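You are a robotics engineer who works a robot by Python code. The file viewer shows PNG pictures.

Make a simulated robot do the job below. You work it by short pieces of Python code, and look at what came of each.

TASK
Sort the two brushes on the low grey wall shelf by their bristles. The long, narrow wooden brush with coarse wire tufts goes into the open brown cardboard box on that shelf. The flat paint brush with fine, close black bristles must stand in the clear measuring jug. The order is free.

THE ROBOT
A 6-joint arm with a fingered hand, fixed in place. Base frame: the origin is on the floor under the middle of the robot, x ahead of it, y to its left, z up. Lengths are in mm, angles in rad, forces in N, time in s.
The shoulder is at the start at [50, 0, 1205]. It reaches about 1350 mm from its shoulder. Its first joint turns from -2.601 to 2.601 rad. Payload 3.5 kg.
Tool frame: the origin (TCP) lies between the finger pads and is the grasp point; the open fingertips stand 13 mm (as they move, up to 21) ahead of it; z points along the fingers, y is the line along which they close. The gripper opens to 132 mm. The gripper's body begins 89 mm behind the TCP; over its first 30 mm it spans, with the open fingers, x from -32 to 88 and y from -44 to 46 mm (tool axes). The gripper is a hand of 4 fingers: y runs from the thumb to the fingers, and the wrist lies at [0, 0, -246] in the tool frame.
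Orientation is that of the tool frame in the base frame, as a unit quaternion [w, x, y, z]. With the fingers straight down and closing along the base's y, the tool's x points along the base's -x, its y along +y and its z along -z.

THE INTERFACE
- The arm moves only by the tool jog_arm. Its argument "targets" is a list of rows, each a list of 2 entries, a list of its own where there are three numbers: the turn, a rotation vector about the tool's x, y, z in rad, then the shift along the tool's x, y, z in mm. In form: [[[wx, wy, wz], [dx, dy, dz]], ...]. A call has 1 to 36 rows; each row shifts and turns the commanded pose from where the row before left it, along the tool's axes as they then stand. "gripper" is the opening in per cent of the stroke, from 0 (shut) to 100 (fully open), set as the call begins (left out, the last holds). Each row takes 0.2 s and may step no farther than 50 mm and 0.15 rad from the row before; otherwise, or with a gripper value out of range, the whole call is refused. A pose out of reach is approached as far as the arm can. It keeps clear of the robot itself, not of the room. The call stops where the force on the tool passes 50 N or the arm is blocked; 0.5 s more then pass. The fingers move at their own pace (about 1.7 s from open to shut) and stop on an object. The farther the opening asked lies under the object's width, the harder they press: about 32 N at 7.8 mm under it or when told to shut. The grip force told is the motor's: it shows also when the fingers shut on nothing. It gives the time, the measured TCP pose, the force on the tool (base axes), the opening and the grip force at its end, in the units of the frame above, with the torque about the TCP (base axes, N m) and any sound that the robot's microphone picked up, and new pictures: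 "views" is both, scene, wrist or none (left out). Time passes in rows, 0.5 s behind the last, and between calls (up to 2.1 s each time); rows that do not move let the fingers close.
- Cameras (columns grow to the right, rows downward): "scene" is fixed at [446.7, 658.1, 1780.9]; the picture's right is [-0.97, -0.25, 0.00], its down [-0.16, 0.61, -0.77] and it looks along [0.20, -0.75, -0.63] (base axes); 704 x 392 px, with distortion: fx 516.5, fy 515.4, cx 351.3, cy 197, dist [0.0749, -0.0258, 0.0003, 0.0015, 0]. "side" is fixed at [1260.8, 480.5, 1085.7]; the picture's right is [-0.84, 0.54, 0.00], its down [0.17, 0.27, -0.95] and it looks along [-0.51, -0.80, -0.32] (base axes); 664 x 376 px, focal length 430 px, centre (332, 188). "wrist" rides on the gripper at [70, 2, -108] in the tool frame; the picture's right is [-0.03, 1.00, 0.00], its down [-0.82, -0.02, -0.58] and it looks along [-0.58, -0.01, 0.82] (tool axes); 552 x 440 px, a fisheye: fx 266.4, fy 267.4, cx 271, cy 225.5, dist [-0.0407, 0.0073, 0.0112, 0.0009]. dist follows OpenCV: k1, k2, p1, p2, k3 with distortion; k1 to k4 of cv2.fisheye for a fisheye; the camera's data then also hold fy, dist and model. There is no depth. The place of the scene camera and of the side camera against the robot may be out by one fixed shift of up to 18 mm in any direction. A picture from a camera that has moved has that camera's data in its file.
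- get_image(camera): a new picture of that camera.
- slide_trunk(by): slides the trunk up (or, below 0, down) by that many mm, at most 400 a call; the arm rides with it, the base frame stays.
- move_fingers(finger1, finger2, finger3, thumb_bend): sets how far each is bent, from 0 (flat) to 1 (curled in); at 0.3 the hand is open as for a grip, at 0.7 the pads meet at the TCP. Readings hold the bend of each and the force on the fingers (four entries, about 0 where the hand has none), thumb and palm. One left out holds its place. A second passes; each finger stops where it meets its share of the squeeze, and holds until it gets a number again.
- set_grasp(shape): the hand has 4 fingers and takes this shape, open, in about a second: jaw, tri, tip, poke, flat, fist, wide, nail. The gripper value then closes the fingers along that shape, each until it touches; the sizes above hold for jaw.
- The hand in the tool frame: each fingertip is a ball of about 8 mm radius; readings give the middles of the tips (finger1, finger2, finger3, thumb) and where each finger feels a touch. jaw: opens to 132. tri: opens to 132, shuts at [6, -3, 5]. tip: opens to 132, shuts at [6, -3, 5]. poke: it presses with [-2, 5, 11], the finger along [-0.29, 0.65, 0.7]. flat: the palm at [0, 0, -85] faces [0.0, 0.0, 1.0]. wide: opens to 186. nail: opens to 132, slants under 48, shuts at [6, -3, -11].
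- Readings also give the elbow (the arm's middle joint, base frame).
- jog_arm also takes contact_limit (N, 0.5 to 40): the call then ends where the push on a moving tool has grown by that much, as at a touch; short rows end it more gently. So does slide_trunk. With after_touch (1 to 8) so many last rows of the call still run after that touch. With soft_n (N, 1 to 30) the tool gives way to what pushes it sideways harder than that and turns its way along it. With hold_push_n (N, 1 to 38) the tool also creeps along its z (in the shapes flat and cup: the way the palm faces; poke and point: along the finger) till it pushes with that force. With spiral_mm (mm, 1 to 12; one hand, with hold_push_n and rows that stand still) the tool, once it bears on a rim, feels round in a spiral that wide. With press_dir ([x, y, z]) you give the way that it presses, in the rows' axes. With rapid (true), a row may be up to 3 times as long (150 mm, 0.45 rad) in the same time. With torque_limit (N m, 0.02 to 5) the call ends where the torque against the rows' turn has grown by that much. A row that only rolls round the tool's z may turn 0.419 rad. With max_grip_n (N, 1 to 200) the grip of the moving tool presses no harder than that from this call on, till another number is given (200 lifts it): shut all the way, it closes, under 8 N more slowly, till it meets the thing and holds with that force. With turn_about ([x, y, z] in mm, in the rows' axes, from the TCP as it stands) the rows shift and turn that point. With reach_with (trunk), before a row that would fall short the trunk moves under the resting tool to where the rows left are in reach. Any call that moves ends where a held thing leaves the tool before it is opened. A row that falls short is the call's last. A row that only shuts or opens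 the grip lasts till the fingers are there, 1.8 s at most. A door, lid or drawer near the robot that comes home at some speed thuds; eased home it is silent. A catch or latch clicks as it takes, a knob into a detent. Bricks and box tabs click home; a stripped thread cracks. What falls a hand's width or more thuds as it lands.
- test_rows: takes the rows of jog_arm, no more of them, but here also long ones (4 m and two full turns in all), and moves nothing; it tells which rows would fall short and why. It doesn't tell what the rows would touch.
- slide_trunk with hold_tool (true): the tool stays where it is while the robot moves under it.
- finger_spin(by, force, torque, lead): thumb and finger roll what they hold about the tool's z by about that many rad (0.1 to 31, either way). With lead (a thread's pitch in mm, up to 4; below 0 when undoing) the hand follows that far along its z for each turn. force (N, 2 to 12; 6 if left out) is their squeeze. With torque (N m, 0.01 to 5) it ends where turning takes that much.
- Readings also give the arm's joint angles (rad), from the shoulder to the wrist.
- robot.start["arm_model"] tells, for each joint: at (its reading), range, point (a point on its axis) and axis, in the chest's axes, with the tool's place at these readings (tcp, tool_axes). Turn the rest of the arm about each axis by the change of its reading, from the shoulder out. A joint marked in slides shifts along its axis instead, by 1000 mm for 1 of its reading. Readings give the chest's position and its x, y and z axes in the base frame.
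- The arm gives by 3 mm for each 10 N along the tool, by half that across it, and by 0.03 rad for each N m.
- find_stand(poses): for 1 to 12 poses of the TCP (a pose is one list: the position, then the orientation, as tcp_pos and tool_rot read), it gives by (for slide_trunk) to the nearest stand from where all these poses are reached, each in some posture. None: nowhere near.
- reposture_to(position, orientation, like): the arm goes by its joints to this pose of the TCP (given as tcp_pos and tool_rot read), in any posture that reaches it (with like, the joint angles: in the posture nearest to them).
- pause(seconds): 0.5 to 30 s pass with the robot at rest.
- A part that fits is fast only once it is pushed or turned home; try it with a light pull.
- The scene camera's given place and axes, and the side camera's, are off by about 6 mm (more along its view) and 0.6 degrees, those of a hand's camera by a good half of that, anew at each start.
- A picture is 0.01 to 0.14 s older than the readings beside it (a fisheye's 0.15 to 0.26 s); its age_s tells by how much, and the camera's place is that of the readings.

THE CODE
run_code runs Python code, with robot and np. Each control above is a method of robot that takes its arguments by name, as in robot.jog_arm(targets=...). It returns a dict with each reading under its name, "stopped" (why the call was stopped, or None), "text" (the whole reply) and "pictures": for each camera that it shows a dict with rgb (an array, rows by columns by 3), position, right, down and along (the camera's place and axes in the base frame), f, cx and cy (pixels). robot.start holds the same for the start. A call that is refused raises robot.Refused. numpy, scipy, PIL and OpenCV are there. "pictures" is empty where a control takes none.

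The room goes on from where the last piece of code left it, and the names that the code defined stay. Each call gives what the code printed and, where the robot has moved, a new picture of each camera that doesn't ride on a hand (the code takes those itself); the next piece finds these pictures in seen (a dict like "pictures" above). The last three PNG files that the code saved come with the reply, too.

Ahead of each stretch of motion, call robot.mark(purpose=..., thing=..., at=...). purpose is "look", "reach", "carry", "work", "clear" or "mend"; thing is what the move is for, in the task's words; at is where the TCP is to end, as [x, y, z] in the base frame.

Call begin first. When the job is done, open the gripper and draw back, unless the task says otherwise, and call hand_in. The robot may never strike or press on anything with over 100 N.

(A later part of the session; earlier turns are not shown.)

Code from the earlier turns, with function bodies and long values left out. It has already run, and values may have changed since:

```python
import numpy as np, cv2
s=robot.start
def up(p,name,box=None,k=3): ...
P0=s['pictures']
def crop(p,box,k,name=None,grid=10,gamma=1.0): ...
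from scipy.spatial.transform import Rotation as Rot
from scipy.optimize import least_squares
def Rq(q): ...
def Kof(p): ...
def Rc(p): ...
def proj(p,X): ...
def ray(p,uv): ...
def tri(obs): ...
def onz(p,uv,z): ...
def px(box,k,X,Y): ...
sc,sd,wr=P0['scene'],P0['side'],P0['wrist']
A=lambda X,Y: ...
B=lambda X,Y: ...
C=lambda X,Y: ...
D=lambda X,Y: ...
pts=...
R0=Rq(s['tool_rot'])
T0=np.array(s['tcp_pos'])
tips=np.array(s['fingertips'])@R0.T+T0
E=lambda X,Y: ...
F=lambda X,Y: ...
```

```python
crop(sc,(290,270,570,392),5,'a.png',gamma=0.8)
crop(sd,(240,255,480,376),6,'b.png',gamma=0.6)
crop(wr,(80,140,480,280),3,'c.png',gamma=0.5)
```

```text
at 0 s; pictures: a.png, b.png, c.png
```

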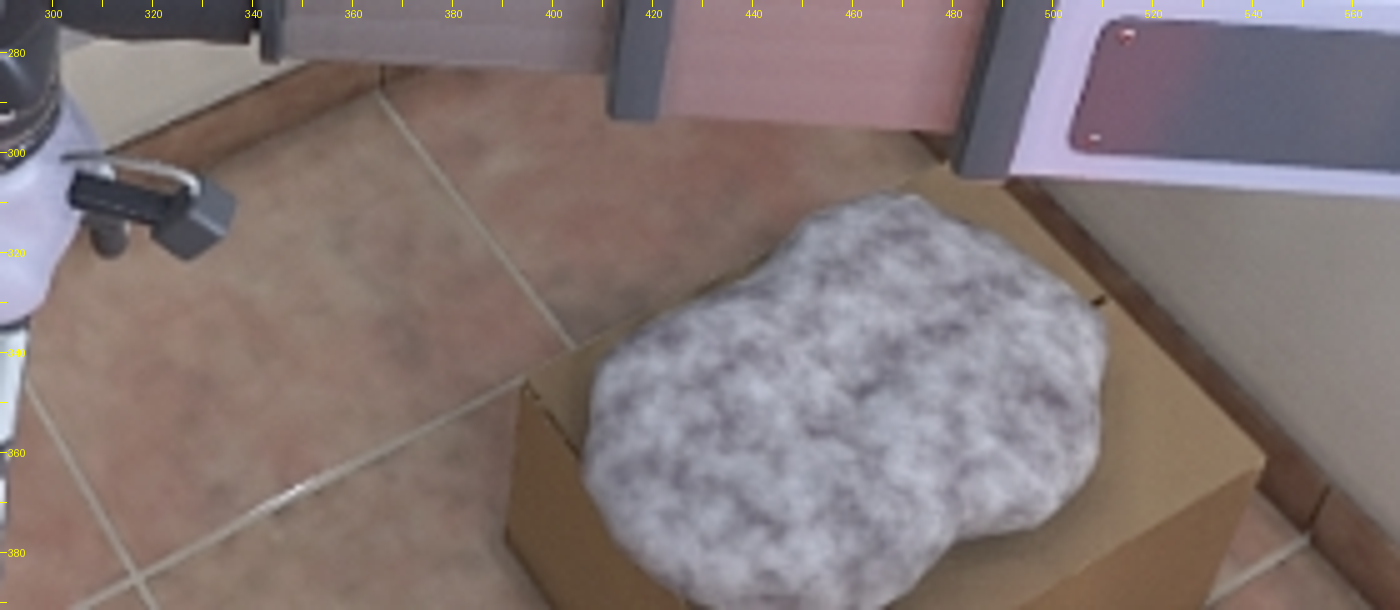

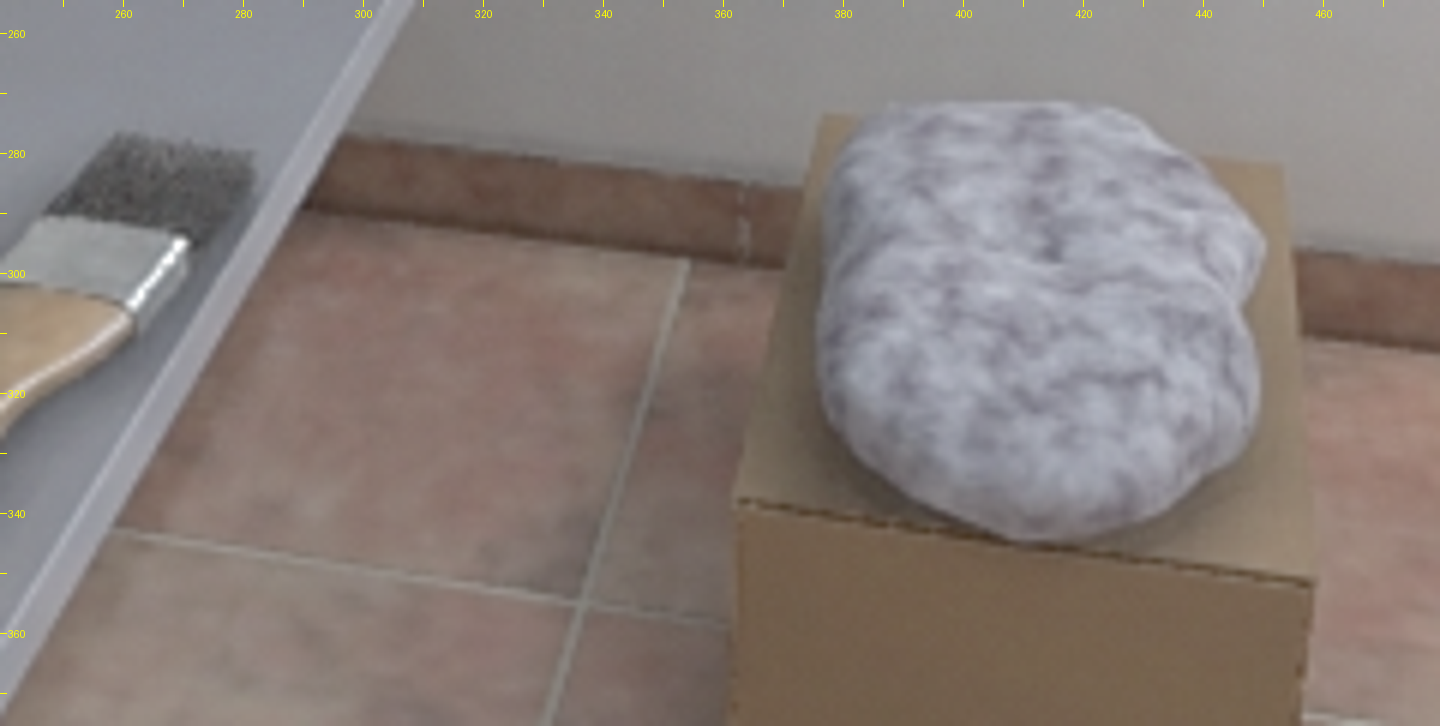

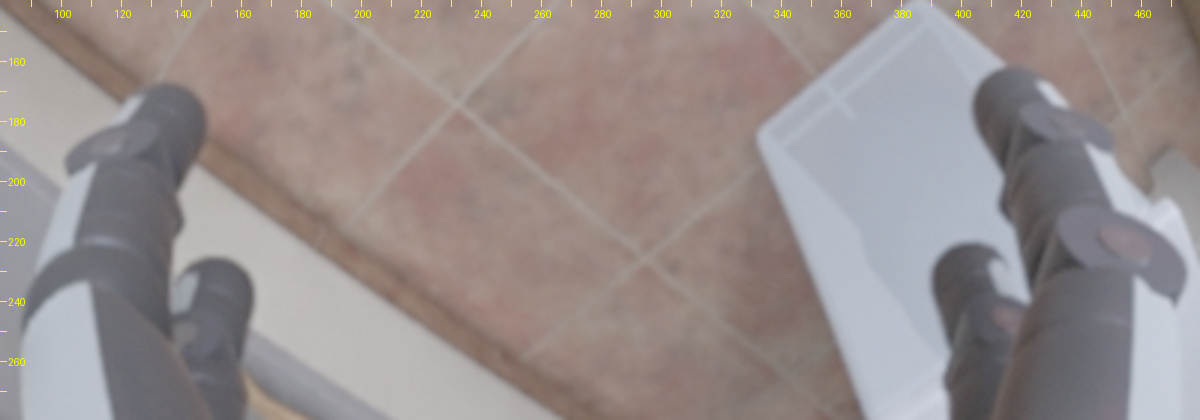

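```python
WA=lambda X,Y:px((0,0),4,X,Y); WB=lambda X,Y:px((130,200),5,X,Y); SC=lambda X,Y:px((0,280),6,X,Y)
SA=lambda X,Y:px((290,270),5,X,Y); DB=lambda X,Y:px((240,255),6,X,Y); WC=lambda X,Y:px((80,140),3,X,Y)
OBS={k:{'scene':a,'side':b} for k,(a,b) in pts.items()}
for k in ['spout','shelf_corner_edge','shelf_corner_wall','brist_wall']: OBS.pop(k)
OBS['paint_hole']['w0']=WB(289,456)
OBS['box_wall_near']['w0']=WA(77,1043)
OBS['box_wall_near_bot']['w0']=WA(158,950)
OBS['box_edge_near']={'side':D(916,483),'w0':WA(27,680)}
OBS['box_edge_near_bot']={'side':D(915,760),'w0':WA(157,598)}
OBS['tile1']={'side':DB(582,603),'w0':WA(404,286)}
OBS['tile2']={'scene':SA(139,580),'w0':WA(650,479)}
OBS['fbox_top']={'scene':SA(526,380),'side':DB(738,498),'w0':WA(438,278)}
OBS['fbox_bot']={'scene':SA(505,540),'w0':WA(535,267)}
OBS['fbox_far']={'scene':SA(1265,460),'side':DB(1283,163)}
OBS['tac1']={'scene':SC(11,311),'w0':WB(697,845)}
OBS['tac2']={'scene':SC(334,169),'w0':WB(543,795)}
OBS['tac3']={'scene':SC(55,461),'w0':WB(786,797)}
OBS['tac4']={'scene':SC(112,547),'w0':WB(782,720)}
OBS['fus1']={'scene':SC(771,312),'w0':WB(511,583)}
OBS['fus2']={'scene':SC(528,450),'w0':WB(654,625)}
floor={'tile1','tile2','fbox_bot'}
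FIX={'t0':(tips[0],{'side':E(895,700),'scene':F(362,850),'w0':WC(1012,105)}),
     't1':(tips[1],{'side':E(787,728),'scene':F(204,810),'w0':WC(970,280)}),
     't2':(tips[2],{'side':E(110,570),'w0':WC(216,295)}),
     't3':(tips[3],{'side':E(217,551),'scene':F(576,304),'w0':WC(168,122)})}
# wrist views: picture + tool rotation
WV={'w0':(wr,R0)}
def adj(p,dp,dr):
    q=dict(p); Rm=Rot.from_rotvec(dr).as_matrix(); M=Rc(p)@Rm.T
    q['position']=p['position']+dp; q['right'],q['down'],q['along']=M; return q
def cams(x):
    c={'scene':adj(sc,x[0:3]+x[3:6],x[6:9]),'side':adj(sd,x[0:3]+x[9:12],x[12:15])}
    for k,(p,R) in WV.items(): c[k]=adj(p,R@x[15:18],R@x[18:21])
    return c
def bundle(verbose=True):
    names=list(OBS); c0=cams(np.zeros(21))
    X0=np.array([tri([(c0[c],uv) for c,uv in OBS[n].items()])[0] for n in names])
    def res(v):
        x=v[:21];X=v[21:].reshape(-1,3);c=cams(x);r=[x[0:3]/10,x[3:6]/5,x[6:9]/0.008,x[9:12]/5,x[12:15]/0.008,x[15:18]/3,x[18:21]/0.005]
        for n,Xi in zip(names,X):
            for cn,uv in OBS[n].items(): r.append((proj(c[cn],Xi)[0]-uv)/(0.8 if cn[0]=='w' else 0.5))
            if n in floor: r.append([Xi[2]/1.5])
        for n,(Xi,o) in FIX.items():
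            for cn,uv in o.items(): r.append((proj(c[cn],Xi)[0]-uv)/(3 if cn[0]=='w' else 1.2))
        return np.concatenate(r)
    o=least_squares(res,np.r_[np.zeros(21),X0.ravel()],loss='soft_l1',x_scale='jac')
    x=o.x[:21];X=dict(zip(names,o.x[21:].reshape(-1,3)));c=cams(x)
    if verbose:
        print('shift',x[:3],'scene',x[3:6],np.degrees(x[6:9]),'side',x[9:12],np.degrees(x[12:15]),'wrist',x[15:18],np.degrees(x[18:21]),o.cost)
        for n in names: print(n,X[n],{cn:tuple(np.round(proj(c[cn],X[n])[0]-uv,1).tolist()) for cn,uv in OBS[n].items()})
        for n,(Xi,ob) in FIX.items(): print(n,{cn:tuple(np.round(proj(c[cn],Xi)[0]-uv,1).tolist()) for cn,uv in ob.items()})
    return x,X,c
xc,XP,CM=bundle()
```

```text
shift [-4.6 -7.4  6.5] scene [ 0.  -0.6 -1.4] [ 0.2  0.7 -0.1] side [-1.1 -0.9  3.1] [ 0.   0.1 -0.1] wrist [-1.3 -5.4  1.5] [ 0.1 -0.  -0. ] 9.409750919057934
wire_hole [1059.5 -334.3  676.4] {'scene': (-0.0, -0.0), 'side': (0.0, 0.0)}
paint_hole [1108.1  -96.2  649.9] {'scene': (-0.2, 0.3), 'side': (-0.0, -0.1), 'w0': (-0.4, -0.4)}
ferr_back_wall [1034.8 -189.6  649.2] {'scene': (0.0, 0.0), 'side': (-0.0, -0.0)}
ferr_front_wall [1006.9 -215.4  648.2] {'scene': (-0.0, -0.1), 'side': (0.1, 0.1)}
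ferr_back_edge [1003.1 -153.3  648.7] {'scene': (0.0, 0.1), 'side': (-0.0, -0.0)}
ferr_front_edge [ 975.  -176.2  650.5] {'scene': (-0.1, -0.3), 'side': (0.1, 0.1)}
box_wall_near [ 948.6 -563.6  746. ] {'scene': (0.1, -0.0), 'side': (0.1, 0.2), 'w0': (-0.2, 0.9)}
box_wall_far [ 829.4 -745.   745.7] {'scene': (-0.0, -0.0), 'side': (0.0, 0.0)}
box_edge_far [ 582.4 -583.2  745.7] {'scene': (0.1, 0.2), 'side': (-0.1, -0.1)}
box_wall_near_bot [ 949.4 -565.4  638. ] {'scene': (0.1, 0.4), 'side': (-0.2, -0.1), 'w0': (-0.1, 0.1)}
box_edge_near [ 699.3 -399.8  745.8] {'side': (0.0, 0.0), 'w0': (-0.0, 0.0)}
box_edge_near_bot [ 699.8 -400.4  636.8] {'side': (-0.1, -0.2), 'w0': (0.5, -0.3)}
tile1 [ 530.8 -622.1    0. ] {'side': (0.0, 0.1), 'w0': (-0.2, 0.1)}
tile2 [ 812.9 -340.1   -0. ] {'scene': (-0.0, -0.2), 'w0': (0.5, -0.4)}
fbox_top [ 550.9 -442.   204.1] {'scene': (0.0, 0.4), 'side': (-0.0, -0.1), 'w0': (-0.6, 0.4)}
fbox_bot [ 554.4 -443.4   -0. ] {'scene': (0.1, -0.2), 'w0': (0.7, 0.1)}
fbox_far [  51.4 -516.3  207.7] {'scene': (-0.0, -0.2), 'side': (0.2, 0.2)}
tac1 [1455.5   99.8  699.9] {'scene': (-0.0, -0.1), 'w0': (0.3, -0.2)}
tac2 [1382.8    6.2  697.9] {'scene': (0.0, -0.1), 'w0': (0.2, -0.2)}
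tac3 [1386.5  154.5  699.7] {'scene': (0.0, 0.2), 'w0': (-0.5, 0.6)}
tac4 [1387.6  154.8  640.3] {'scene': (0.0, 0.1), 'w0': (-0.2, 0.2)}
fus1 [1179.9   11.8  673.3] {'scene': (0.0, 0.0), 'w0': (-0.0, 0.0)}
fus2 [1251.1   81.7  650.6] {'scene': (-0.0, -0.1), 'w0': (0.3, -0.3)}
t0 {'side': (-0.6, -0.8), 'scene': (-0.2, -0.9), 'w0': (-0.7, 2.0)}
t1 {'side': (0.4, -0.0), 'scene': (0.1, -0.1), 'w0': (-0.8, -1.8)}
t2 {'side': (0.2, 0.4), 'w0': (0.4, -0.6)}
t3 {'side': (0.3, 0.7), 'scene': (-0.1, 0.3), 'w0': (-0.6, 0.2)}
at 0 s; pictures: none, as the robot has not moved
```

```python
S_,D_=CM['scene'],CM['side']
def T(a,b): return tri([(S_,a),(D_,b)])
print('wire head tip top',T(A(108,385),B(135,597)))
print('wire head bristle bottom',T(A(168,450),B(190,680)))
print('spout',T(C(980,102),D(768,114)))
print('shelf corner edge',T(C(1368,340),D(1125,312)))
print('shelf corner wall',T(C(1003,73),D(580,280)))
for n,uv in [('wall1',A(0,217)),('wall2',A(615,3)),('wall3',C(520,245)),('wall4',C(1003,73)),('edge1',A(360,797)),('edge2',A(1000,530)),('edge3',C(925,523)),('edge4',C(1360,345))]:
    print(n,onz(S_,uv,637))
for n,uv in [('wall1',B(0,372)),('wall2',B(480,3)),('edge1',B(872,745)),('edge2',B(1258,108))]:
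    print(n,onz(D_,uv,637))
print('wire outline')
for uv in [(108,385),(150,352),(165,405),(300,305),(320,355),(480,238),(480,282),(560,212),(570,245),(700,160),(712,195),(850,130)]:
    print(uv,onz(S_,A(*uv),676))
print('paint outline')
for uv in [(352,660),(430,600),(440,668),(590,555),(605,598),(968,390),(1008,510)]:
    print(uv,onz(S_,A(*uv),648))
crop(sc,(420,140,490,215),14,'a.png',gamma=1.0)
crop(sc,(400,0,560,70),8,'b.png',gamma=1.3)
crop(sd,(200,0,360,70),8,'c.png',gamma=1)
```

```text
wire head tip top (array([1243.7, -156.7,  670.2]), [array([0.3, 0.7]), array([-1., -1.])])
wire head bristle bottom (array([1234.1, -162.6,  634.7]), [array([0., 0.]), array([-0.1, -0. ])])
spout (array([ 500. , -851.7,  779.7]), [array([-0.2, -0.4]), array([0.3, 0.3])])
shelf corner edge (array([ 257.2, -872.4,  636.3]), [array([0.2, 0.6]), array([-0.4, -0.4])])
shelf corner wall (array([  495.6, -1092. ,   640.2]), [array([0.2, 0.5]), array([-0.3, -0.3])])
wall1 [1354.4 -246.8  637. ]
wall2 [1188.3 -413.   637. ]
wall3 [ 760.3 -832.8  637. ]
wall4 [  496.8 -1099.9   637. ]
edge1 [1092.   -45.2  637. ]
edge2 [ 933.8 -201.7  637. ]
edge3 [ 486.9 -645.3  637. ]
edge4 [ 262.3 -868.6  637. ]
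wall1 [1262.8 -339.   637. ]
wall2 [1078.4 -522.6  637. ]
edge1 [1095.5  -42.7  637. ]
edge2 [ 858.3 -278.5  637. ]
wire outline
(108, 385) [1241.6 -154.6  676. ]
(150, 352) [1236.1 -171.8  676. ]
(165, 405) [1217.8 -151.3  676. ]
(300, 305) [1197.5 -204.9  676. ]
(320, 355) [1178.4 -185.4  676. ]
(480, 238) [1152.2 -250.7  676. ]
(480, 282) [1141.7 -231.1  676. ]
(560, 212) [1130.6 -269.9  676. ]
(570, 245) [1119.3 -255.8  676. ]
(700, 160) [1093.5 -307.4  676. ]
(712, 195) [1081.2 -292.   676. ]
(850, 130) [1046.6 -336.3  676. ]
paint outline
(352, 660) [1116.4  -87.2  648. ]
(430, 600) [1103.9 -116.4  648. ]
(440, 668) [1086.5  -91.5  648. ]
(590, 555) [1060.8 -147.6  648. ]
(605, 598) [1047.2 -132.   648. ]
(968, 390) [ 965.5 -250.3  648. ]
(1008, 510) [ 929.9 -202.6  648. ]
at 0 s; pictures: a.png, b.png, c.png
```

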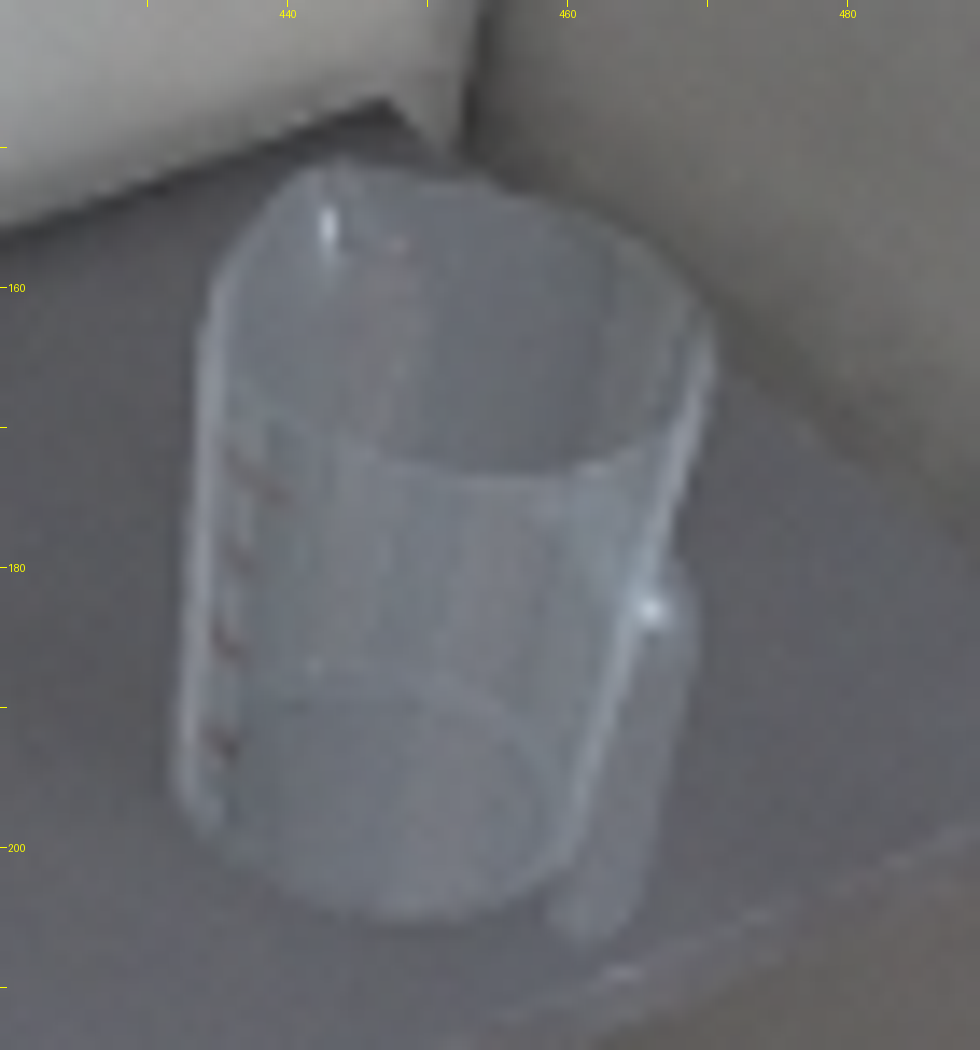

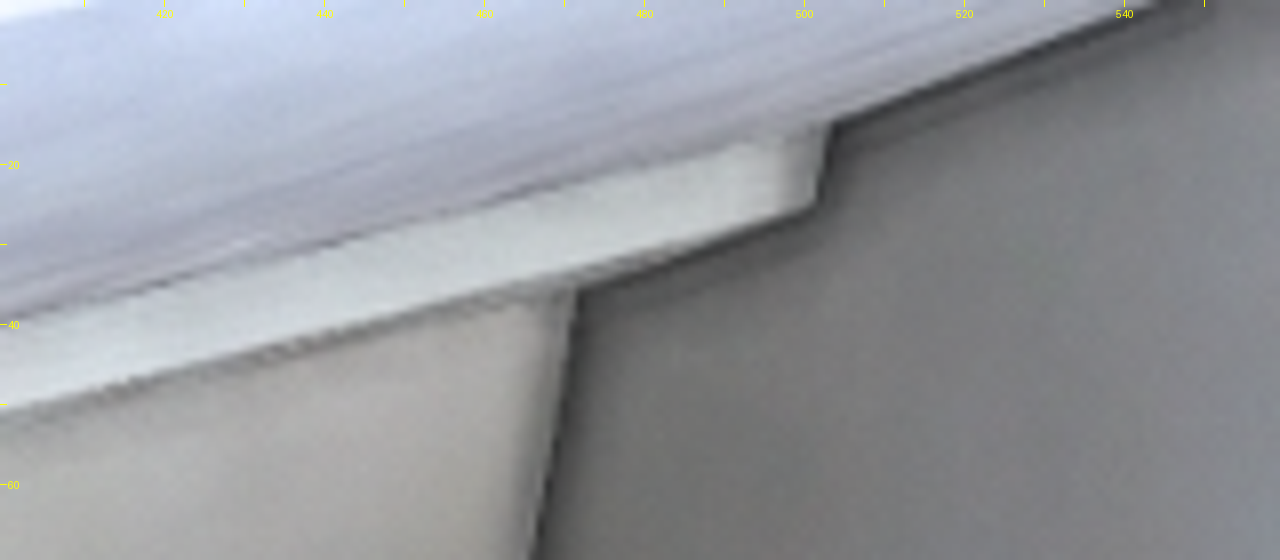

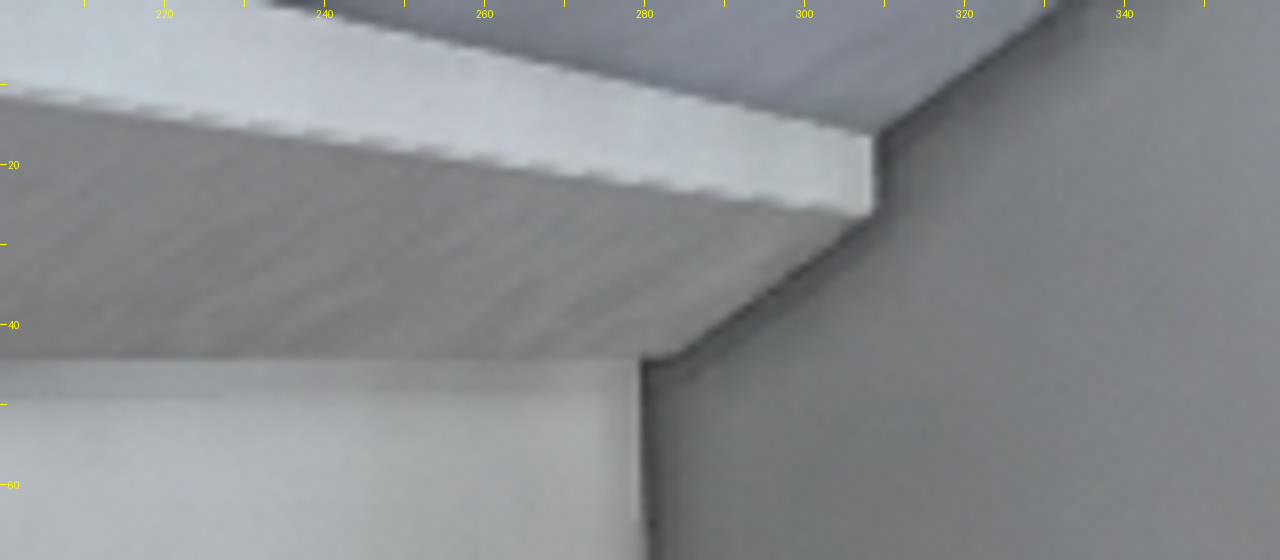

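```python
J=lambda X,Y:px((420,140),14,X,Y); Bs=lambda X,Y:px((400,0),8,X,Y); Bd=lambda X,Y:px((200,0),8,X,Y)
U=np.array([1,0.997,0]);U/=np.linalg.norm(U); N=np.array([U[1],-U[0],0])  # along the shelf, toward the wall
def un(X): X=np.array(X); return np.array([X@U,X@N,X[2]])
for n,a,b in [('beam low',Bs(815,205),Bd(875,213)),('beam up',Bs(833,122),Bd(875,137))]:
    X,e=T(a,b);print(n,X,un(X),e)
print('wall',un([1354.4,-246.8,637]),un([496.8,-1099.9,637]),'edge',un([1092,-45,637]),un([262,-868,637]))
# wall/beam line
d=ray(D_,Bd(400,357)); t=(1131-D_['position']@N)/(d@N); print('wall top',un(D_['position']+t*d))
rim=[J(*p) for p in [(200,340),(225,385),(300,435),(400,465),(520,478),(620,462),(690,415),(714,350),(690,290),(620,230),(520,192)]]
base=[J(*p) for p in [(172,780),(195,830),(270,888),(400,920),(500,905),(570,855),(400,672),(500,715)]]
def circ(P):
    P=np.array(P)[:,:2]; o=least_squares(lambda v:np.linalg.norm(P-v[:2],axis=1)-v[2],np.r_[P.mean(0),50]); return o.x,o.fun
for z in (770,780,790): print(z,circ([onz(S_,p,z) for p in rim]))
print('base',circ([onz(S_,p,637) for p in base]))
def draw(p,box,k,curves,name,gamma=0.8):
    from PIL import ImageDraw
    im=crop(p,box,k,None,gamma=gamma);d=ImageDraw.Draw(im)
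    for cv in curves:
        uv=proj(p,cv); XY=(uv-np.array(box[:2])+0.5)*k
        for X,Y in XY: d.ellipse([X-1.5,Y-1.5,X+1.5,Y+1.5],fill=(255,0,0))
    im.save(name)
def ring(c,r,z,n=48): a=np.linspace(0,2*np.pi,n); return np.c_[c[0]+r*np.cos(a),c[1]+r*np.sin(a),np.full(n,z)]
cr=circ([onz(S_,p,780) for p in rim])[0]; cb=circ([onz(S_,p,637) for p in base])[0]
draw(D_,(295,120,370,190),12,[ring(cr,cr[2],780),ring(cb,cb[2],637)],'a.png')
draw(S_,(420,140,490,215),12,[ring(cr,cr[2],780),ring(cb,cb[2],637)],'b.png')
```

```text
beam low [  387.6 -1039.2  1156.9] [-459.2 1009.6 1156.9] [array([-0.1, -0.2]), array([0.1, 0.1])]
beam up [  387.6 -1037.7  1190.2] [-458.2 1008.6 1190.2] [array([-0.1, -0.3]), array([0.2, 0.2])]
wall [ 784.9 1131.   637. ] [-424.8 1129.7  637. ] edge [741.5 802.9 637. ] [-427.3  799.7  637. ]
wall top [-163.9 1131.  1092.9]
770 (array([ 462.8, -805.5,   61.5]), array([-0.1,  1.1,  0. , -1.7, -0.2,  1.1,  0.3, -0.1, -0.3,  0. , -0.1]))
780 (array([ 462.6, -791.2,   60.9]), array([-0.1,  1.1,  0. , -1.7, -0.2,  1.1,  0.3, -0.1, -0.3,  0. , -0.1]))
790 (array([ 462.4, -776.9,   60.3]), array([-0.1,  1. ,  0. , -1.6, -0.2,  1.1,  0.3, -0.1, -0.3,  0. , -0.1]))
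base (array([ 462.3, -790. ,   49.4]), array([ 0.8, -0.3, -0.8, -0.2,  0.2,  1.1,  0.9, -1.7]))
at 0 s; pictures: a.png, b.png
```

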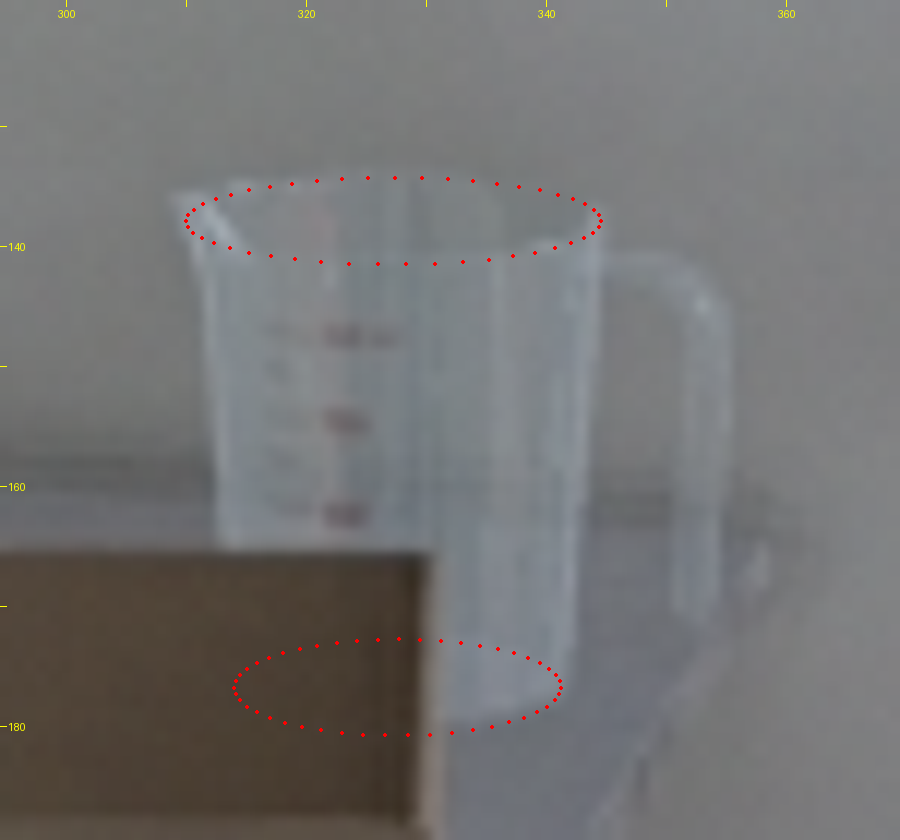

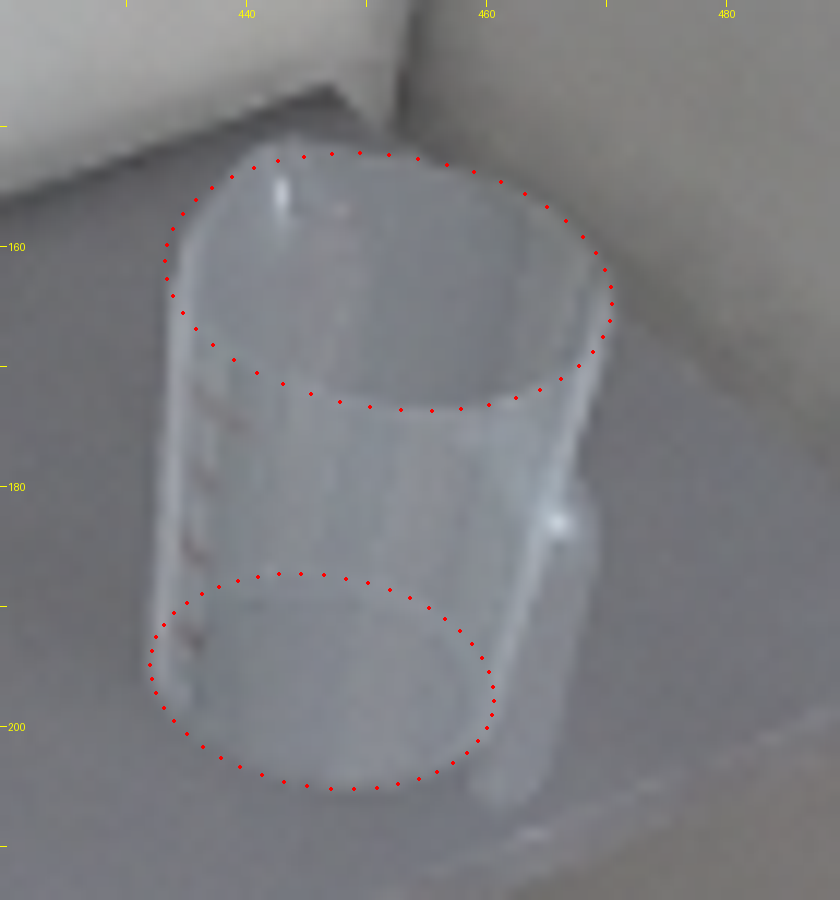

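```python
from scipy.spatial.transform import Slerp
from scipy.interpolate import CubicSpline, PchipInterpolator
def quat(R):
    q=Rot.from_matrix(R).as_quat(); return [float(q[3]),float(q[0]),float(q[1]),float(q[2])]
def Rdown(az_deg):
    a=np.radians(az_deg); x=np.array([np.cos(a),np.sin(a),0]); z=np.array([0,0,-1.]); return np.c_[x,np.cross(z,x),z]
def lean(R,az_deg,deg):
    # tool z leans toward azimuth az
    a=np.radians(az_deg); ax=np.array([np.sin(a),-np.cos(a),0]); return Rot.from_rotvec(ax*np.radians(deg)).as_matrix()@R
def rows_of(poses,start):
    p,R=start; out=[]
    for p2,R2 in poses:
        out.append([Rot.from_matrix(R.T@R2).as_rotvec().tolist(),(R.T@(np.array(p2)-p)).tolist()]); p,R=np.array(p2,float),R2
    return out
def joints(p,R):
    w=np.array(p)-246*R[:,2]; v=w[:2]-[50,0]; r=np.linalg.norm(v); a=np.arctan2(v[1],v[0])
    e=np.array([np.cos(a),np.sin(a),0]); l=np.array([-np.sin(a),np.cos(a),0]); z=R[:,2]
    pitch=-np.arccos(np.clip(z@e,-1,1)); roll=np.arctan2(z@l,-z[2])
    M=Rot.from_rotvec(e*roll).as_matrix()@Rot.from_rotvec(-l*(pitch+np.pi/2)).as_matrix()
    x0=M@l*-1
    r7=np.arctan2(np.cross(x0,R[:,0])@z,x0@R[:,0])
    return dict(az=round(np.degrees(a),1),r=round(r),h=round(w[2]),roll=round(roll,2),pitch=round(pitch,2),r7=round(r7,2))
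print(joints(T0,R0))
CMD=[T0.copy(),R0.copy()]
Rw=lean(Rdown(223),-12,6); pw_=np.array([1151.5,-240,672])
print(joints(pw_,Rw))
r=robot.test_rows(targets=rows_of([(pw_+[-30,10,100],Rw),(pw_,Rw)],CMD)); print(r['text'])
r=robot.test_rows(targets=rows_of([(T0+[0,0,-40],R0),(T0+[0,0,-80],R0),(T0+[0,0,-120],R0),(T0+[0,0,-160],R0)],CMD)); print(r['text'])
print(robot.find_stand(poses=[list(map(float,pw_))+quat(Rw)])['text'])
```

```text
{'az': np.float64(11.4), 'r': 651, 'h': 1204, 'roll': np.float64(0.0), 'pitch': np.float64(-1.57), 'r7': np.float64(1.77)}
{'az': np.float64(-12.3), 'r': 1102, 'h': 917, 'roll': np.float64(0.0), 'pitch': np.float64(-1.47), 'r7': np.float64(0.61)}
would fall short: row 1, 2 (row 1: the arm can't take that pose from this posture; short by 588.0 mm and 0.75 rad; no clear posture reaches the last pose from here; with reach_with the robot looks for a place from which the rows are in reach)
fingertips at the last pose, as now bent (base frame): [[1088.0, -197.0, 660.0], [1115.0, -172.0, 662.0], [1215.0, -281.0, 675.0], [1189.0, -305.0, 673.0]]
would fall short: row 1, 2, 3, 4 (row 1: the arm can't take that pose from this posture; short by 40.0 mm and 0.0 rad; no clear posture reaches the last pose from here; with reach_with the robot looks for a place from which the rows are in reach)
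fingertips at the last pose, as now bent (base frame): [[670.0, 204.0, 793.0], [706.0, 204.0, 793.0], [706.0, 56.0, 793.0], [670.0, 56.0, 793.0]]
by: None
at 0 s; pictures: scene, side
```

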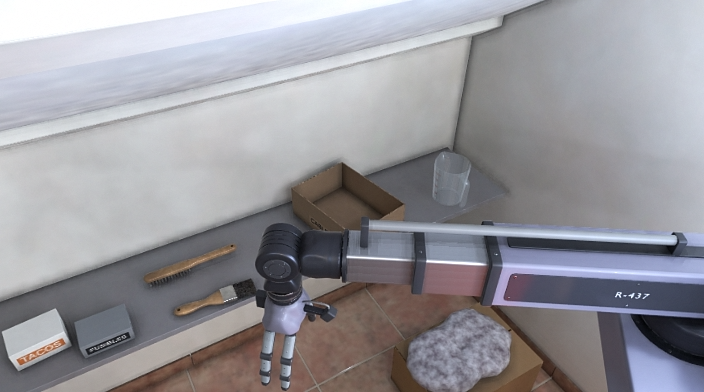

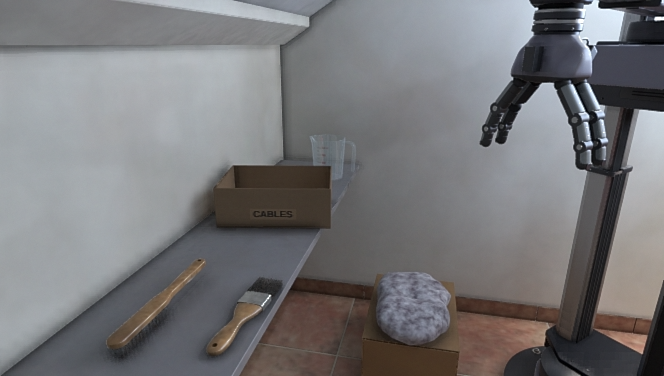

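```python
def tst(poses,start=None,label=''):
    r=robot.test_rows(targets=rows_of(poses,start or CMD)); print(label,'->',r['text'].split('\nfingertips')[0]); return r
for dz in (-2,-5,-10,-20,10,20):
    tst([(T0+[0,0,dz],R0)],label=f'dz {dz}')
tst([(T0+[40,0,0],R0)],label='dx')
tst([(T0+[0,-40,0],R0)],label='dy')
tst([(T0+[300,-300,0],Rdown(223))],label='far')
tst([(np.array([1151.5,-240,T0[2]+1.3]),Rw)],label='above wire')
tst([(np.array([1151.5,-240,T0[2]]),Rdown(223))],label='above wire straight')
for z in (672,700,750,800,857.6,907.6):
    print(z,robot.find_stand(poses=[[1000.,-200.,z]+quat(Rdown(223))])['text'])
```

```text
dz -2 -> every row is in reach
dz -5 -> would fall short: row 1 (row 1: the arm can't take that pose from this posture; short by 5.0 mm and 0.0 rad; no clear posture reaches the last pose from here; with reach_with the robot looks for a place from which the rows are in reach)
dz -10 -> would fall short: row 1 (row 1: the arm can't take that pose from this posture; short by 10.0 mm and 0.0 rad; no clear posture reaches the last pose from here; with reach_with the robot looks for a place from which the rows are in reach)
dz -20 -> would fall short: row 1 (row 1: the arm can't take that pose from this posture; short by 20.0 mm and 0.0 rad; no clear posture reaches the last pose from here; with reach_with the robot looks for a place from which the rows are in reach)
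dz 10 -> would fall short: row 1 (row 1: the arm can't take that pose from this posture; short by 10.0 mm and 0.0 rad; no clear posture reaches the last pose from here; with reach_with the robot looks for a place from which the rows are in reach)
dz 20 -> would fall short: row 1 (row 1: the arm can't take that pose from this posture; short by 20.0 mm and 0.0 rad; no clear posture reaches the last pose from here; with reach_with the robot looks for a place from which the rows are in reach)
dx -> every row is in reach
dy -> every row is in reach
far -> every row is in reach
above wire -> every row is in reach
above wire straight -> would fall short: row 1 (row 1: joint 2, 3 at its end (1 is at the shoulder); short by 14.0 mm and 0.017 rad; no clear posture reaches the last pose from here; with reach_with the robot looks for a place from which the rows are in reach)
672 by: None
700 by: None
750 by: None
800 by: None
857.6 by: -100.0
907.6 by: None
at 0 s; pictures: scene, side
```

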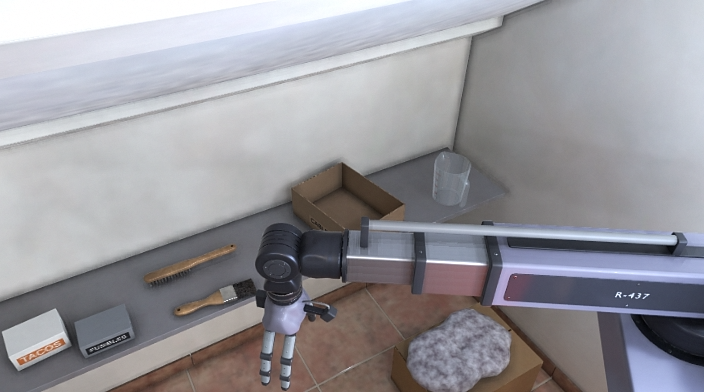

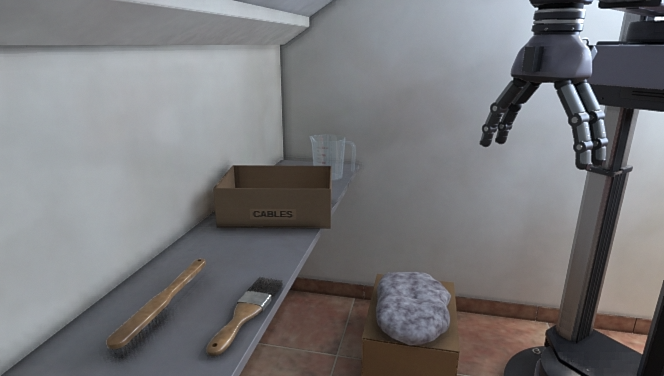

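```python
L=246.3
def show(r):
    for k in ['stopped','time_s','tcp_pos','tool_rot','contact_force','moment','width','gripper_force','finger forces','fingertips','joint angles','chest position']:
        print(k,r.get(k),end=' | ')
    print()
    extra=[l for l in r['text'].split('\n') if any(w in l for w in('sound','touch','short','stop','heard'))]
    if extra: print(extra)
def wrist(p,R): return np.array(p)-L*R[:,2]
def timing(fun,vmax=44,wmax=0.135,ramp=3):
    ss=np.linspace(0,1,401); P=[fun(t) for t in ss]
    c=[0]
    for a,b in zip(P[:-1],P[1:]):
        c.append(c[-1]+max(np.linalg.norm(a[0]-b[0])/vmax,Rot.from_matrix(a[1].T@b[1]).magnitude()/wmax,1e-9))
    c=np.array(c); n=1
    while True:
        v=np.array([min(1,(i+1)/(ramp+0.5),(n-i)/(ramp+0.5)) for i in range(n)])
        if v.sum()>=c[-1]: break
        n+=1
    u=np.cumsum(v)/v.sum()*c[-1]
    return [fun(float(np.interp(x,c,ss))) for x in u]
def level_path(p1,R1,start=None,**kw):
    p0,Ra=start or CMD; W0=wrist(p0,Ra); W1=wrist(p1,R1); W1[2]=W0[2]
    sl=Slerp([0,1],Rot.from_matrix([Ra,R1]))
    def fun(t):
        R=sl(t).as_matrix(); return (W0+(W1-W0)*t+L*R[:,2],R)
    return timing(fun,**kw)
def go(poses,**kw):
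    rows=rows_of(poses,CMD); r=robot.jog_arm(targets=rows,**kw)
    if not r['stopped']: CMD[0],CMD[1]=np.array(poses[-1][0]),poses[-1][1]
    show(r); return r
def trunk(by,**kw):
    r=robot.slide_trunk(by=float(by),**kw)
    if not r['stopped']: CMD[0]=CMD[0]+[0,0,by]
    else: CMD[0]=np.array([CMD[0][0],CMD[0][1],r['tcp_pos'][2]])
    show(r); return r
CMD=[np.array([687.7,130.0,958.7]),R0.copy()]
Rw=lean(Rdown(43),-12,6); pw_=np.array([1151.5,-240,676])
path=level_path(pw_,Rw); print(len(path),path[-1][0],joints(*path[-1]))
r=tst(path); print(r['text'])
if 'every row' in r['text']:
    robot.mark(purpose='reach',thing='wire brush',at=[1151.5,-240,676])
    r=trunk(-190)
    path=level_path(pw_,Rw)
    r=go(path,gripper=42,views='none')
    w1=robot.get_image(camera='wrist')['pictures']['wrist']; r1=r
    print({k:v for k,v in w1.items() if k!='rgb'}); print(CMD)
    crop(w1,(0,0,552,440),2,'a.png',grid=20,gamma=0.8)
```

```text
21 [1151.5 -240.   960. ] {'az': np.float64(-12.3), 'r': 1102, 'h': 1205, 'roll': np.float64(0.0), 'pitch': np.float64(-1.47), 'r7': np.float64(-2.54)}
 -> every row is in reach
every row is in reach
fingertips at the last pose, as now bent (base frame): [[1215.0, -282.0, 962.0], [1189.0, -307.0, 960.0], [1089.0, -198.0, 947.0], [1115.0, -174.0, 950.0]]
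stopped None | time_s 2.5 | tcp_pos [687.1, 129.6, 768.2] | tool_rot [0.0, 0.0, 1.0, 0.0] | contact_force [0.8, -0.3, 0.2] | moment [-0.02, -0.01, -0.01] | width 131.7 | gripper_force 0.0 | finger forces [0.1, 0.0, 0.0, 0.1, 0.1, 0.0] | fingertips [[17.8, 73.2, 4.7], [-18.2, 74.0, 5.6], [-18.5, -74.0, 4.6], [18.5, -74.1, 5.1]] | joint angles [-0.201, 0.0, 0.086, 0.086, 0.0, -1.571, -1.37] | chest position [0.2, -0.3, 1014.9] | 
stopped None | time_s 7.1 | tcp_pos [1152.4, -240.3, 769.4] | tool_rot [0.029, 0.929, 0.365, 0.043] | contact_force [0.0, 0.9, -0.5] | moment [0.0, -0.01, -0.02] | width 54.3 | gripper_force 0.0 | finger forces [0.0, 0.2, 0.0, 0.0, 0.1, 0.1] | fingertips [[17.9, 35.3, 4.8], [-17.6, 35.1, 5.3], [-18.0, -34.8, 4.2], [18.1, -35.1, 5.5]] | joint angles [0.215, 0.0, 0.311, 0.311, -0.002, -1.468, 0.607] | chest position [0.1, -0.3, 1015.4] | 
{'position': array([1192.7, -190.9,  882. ]), 'right': array([ 0.7, -0.7,  0.1]), 'down': array([-0.7, -0.5,  0.5]), 'along': array([-0.3, -0.4, -0.8]), 'f': 266.4, 'cx': 271.0, 'cy': 225.5, 'fy': 267.4, 'dist': array([-0.,  0.,  0.,  0.]), 'model': 'fisheye', 'age_s': 0.177}
[array([1151.5, -240. ,  770. ]), array([[ 0.7,  0.7,  0.1],
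       [ 0.7, -0.7, -0. ],
       [ 0.1,  0.1, -1. ]])]
at 7 s; pictures: scene, side, a.png
```

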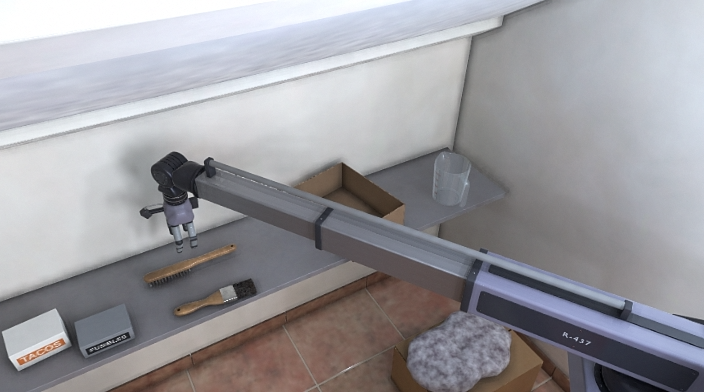

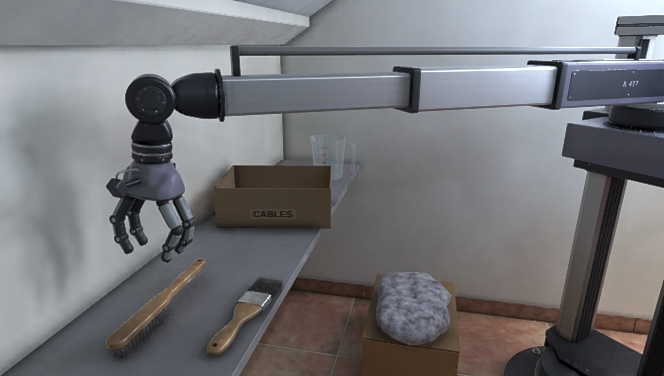

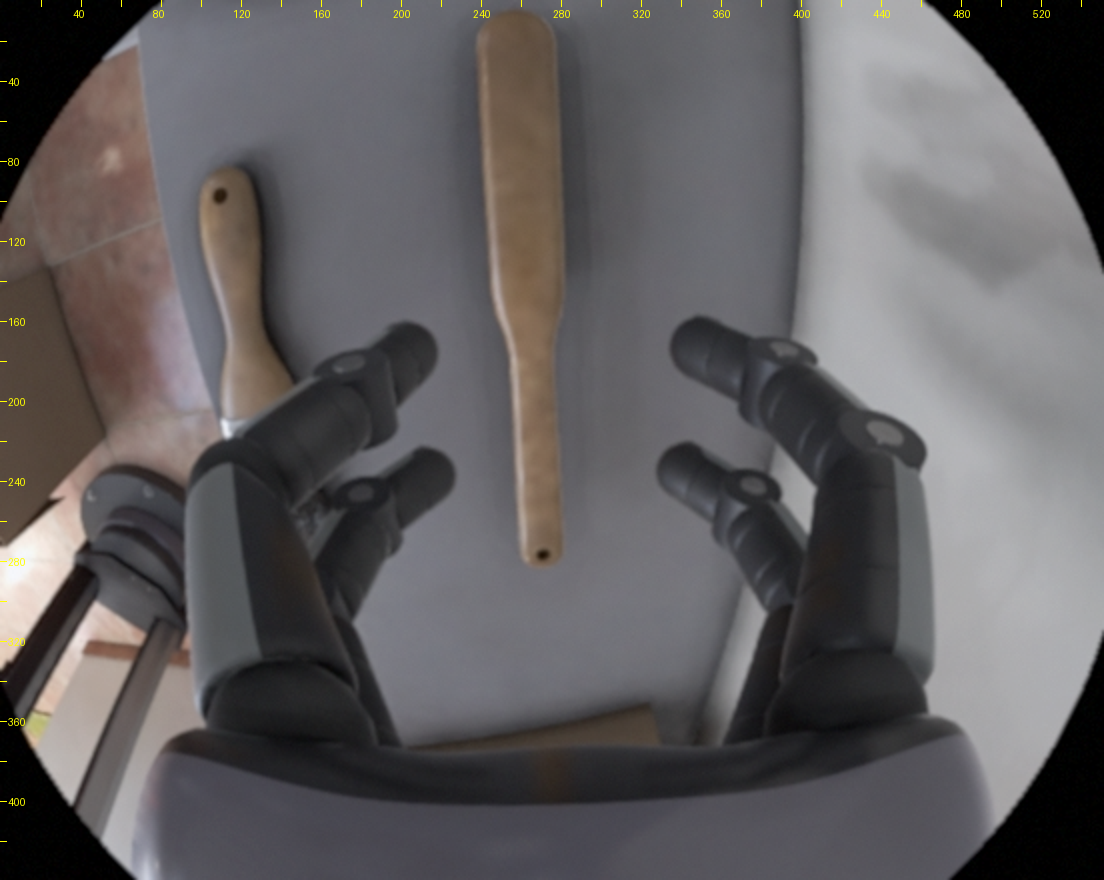

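```python
R1=Rq(r1['tool_rot']);T1=np.array(r1['tcp_pos']); R1/=1
print('cam in tool',R1.T@(w1['position']-T1), R0.T@(wr['position']-T0))
H=lambda X,Y:px((0,0),2,X,Y)
WV['w1']=(w1,R1)
OBS['wire_hole']['w1']=H(542.5,554.5); OBS['paint_hole']['w1']=H(220,195.5)
OBS['box_wall_near_bot']['w1']=H(650,705)
tips1=np.array(r1['fingertips'])@R1.T+T1
for i,uv in enumerate([(699,346),(686,470),(426,476),(408,352)]): FIX[f'u{i}']=(tips1[i],{'w1':H(*uv)})
xc,XP,CM=bundle()
S_,D_,W1=CM['scene'],CM['side'],CM['w1']
crop(w1,(200,0,330,300),4,'a.png',grid=10,gamma=0.8)
crop(w1,(70,70,190,280),6,'b.png',grid=10,gamma=0.8)
sn=seen
draw(adj(sn['side'],xc[0:3]+xc[9:12],xc[12:15]),(95,160,215,280),8,[tips1],'c.png')
```

```text
cam in tool [  69.7    0.7 -109. ] [  70.6    4.1 -111. ]
shift [-4.5 -9.5  5.7] scene [ 1.3 -2.2 -0.7] [0.3 0.8 0.1] side [-2.6  0.3  2.1] [ 0.1  0.2 -0.1] wrist [-1.2 -2.7  0.9] [ 0.   0.1 -0.1] 14.859050848941642
wire_hole [1058.2 -328.2  676.6] {'scene': (-0.3, 0.2), 'side': (0.1, 0.2), 'w1': (0.3, 0.5)}
paint_hole [1106.2  -93.   650.1] {'scene': (-0.2, 0.2), 'side': (-0.0, -0.1), 'w0': (-0.7, -0.6), 'w1': (-0.1, -0.1)}
ferr_back_wall [1033.3 -185.9  649.4] {'scene': (-0.0, -0.0), 'side': (0.0, 0.0)}
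ferr_front_wall [1005.6 -211.7  648.5] {'scene': (-0.0, -0.2), 'side': (0.1, 0.1)}
ferr_back_edge [1001.7 -149.9  649. ] {'scene': (0.0, 0.0), 'side': (-0.0, -0.0)}
ferr_front_edge [ 973.8 -172.8  650.8] {'scene': (-0.1, -0.3), 'side': (0.1, 0.1)}
box_wall_near [ 947.9 -558.6  745.3] {'scene': (0.2, -0.0), 'side': (0.0, 0.1), 'w0': (0.0, 0.8)}
box_wall_far [ 829.5 -738.9  745. ] {'scene': (0.0, 0.1), 'side': (-0.0, -0.0)}
box_edge_far [ 583.3 -578.6  745.9] {'scene': (0.1, 0.2), 'side': (-0.2, -0.2)}
box_wall_near_bot [ 948.3 -559.4  638.7] {'scene': (0.2, 0.3), 'side': (-0.1, -0.4), 'w0': (0.0, 0.2), 'w1': (0.0, -0.4)}
box_edge_near [ 699.1 -397.   745.6] {'side': (-0.0, -0.0), 'w0': (0.0, -0.0)}
box_edge_near_bot [ 699.4 -397.   637.1] {'side': (-0.1, -0.2), 'w0': (0.4, -0.3)}
tile1 [ 527.6 -619.3    0.2] {'side': (-0.0, 0.1), 'w0': (-0.3, -0.3)}
tile2 [ 811.4 -336.    -0. ] {'scene': (-0.0, -0.2), 'w0': (0.6, -0.3)}
fbox_top [ 550.5 -436.5  207.6] {'scene': (0.0, 0.3), 'side': (-0.0, -0.0), 'w0': (-0.6, 0.5)}
fbox_bot [ 553.6 -439.7   -0. ] {'scene': (0.1, -0.1), 'w0': (0.8, 0.2)}
fbox_far [  53.4 -511.   212.5] {'scene': (-0.0, -0.2), 'side': (0.2, 0.2)}
tac1 [1451.4  103.6  700.3] {'scene': (-0.0, -0.1), 'w0': (0.3, -0.2)}
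tac2 [1379.    10.3  698.4] {'scene': (0.0, -0.1), 'w0': (0.2, -0.2)}
tac3 [1382.6  157.9  700.4] {'scene': (0.0, 0.2), 'w0': (-0.6, 0.6)}
tac4 [1383.7  158.3  641.2] {'scene': (0.0, 0.1), 'w0': (-0.2, 0.2)}
fus1 [1176.9   15.6  674.4] {'scene': (0.0, 0.0), 'w0': (-0.1, 0.1)}
fus2 [1247.7   85.4  651.8] {'scene': (-0.0, -0.1), 'w0': (0.3, -0.3)}
t0 {'side': (-0.6, -0.7), 'scene': (-0.2, -1.0), 'w0': (-5.5, 1.9)}
t1 {'side': (0.4, -0.0), 'scene': (0.1, -0.2), 'w0': (-5.2, -1.7)}
t2 {'side': (-0.0, 0.2), 'w0': (-3.4, -0.7)}
t3 {'side': (0.1, 0.5), 'scene': (0.1, -0.1), 'w0': (-4.5, 0.6)}
u0 {'w1': (3.1, 0.9)}
u1 {'w1': (0.5, -1.8)}
u2 {'w1': (2.3, -0.3)}
u3 {'w1': (1.0, -0.3)}
at 7 s; pictures: a.png, b.png, c.png
```

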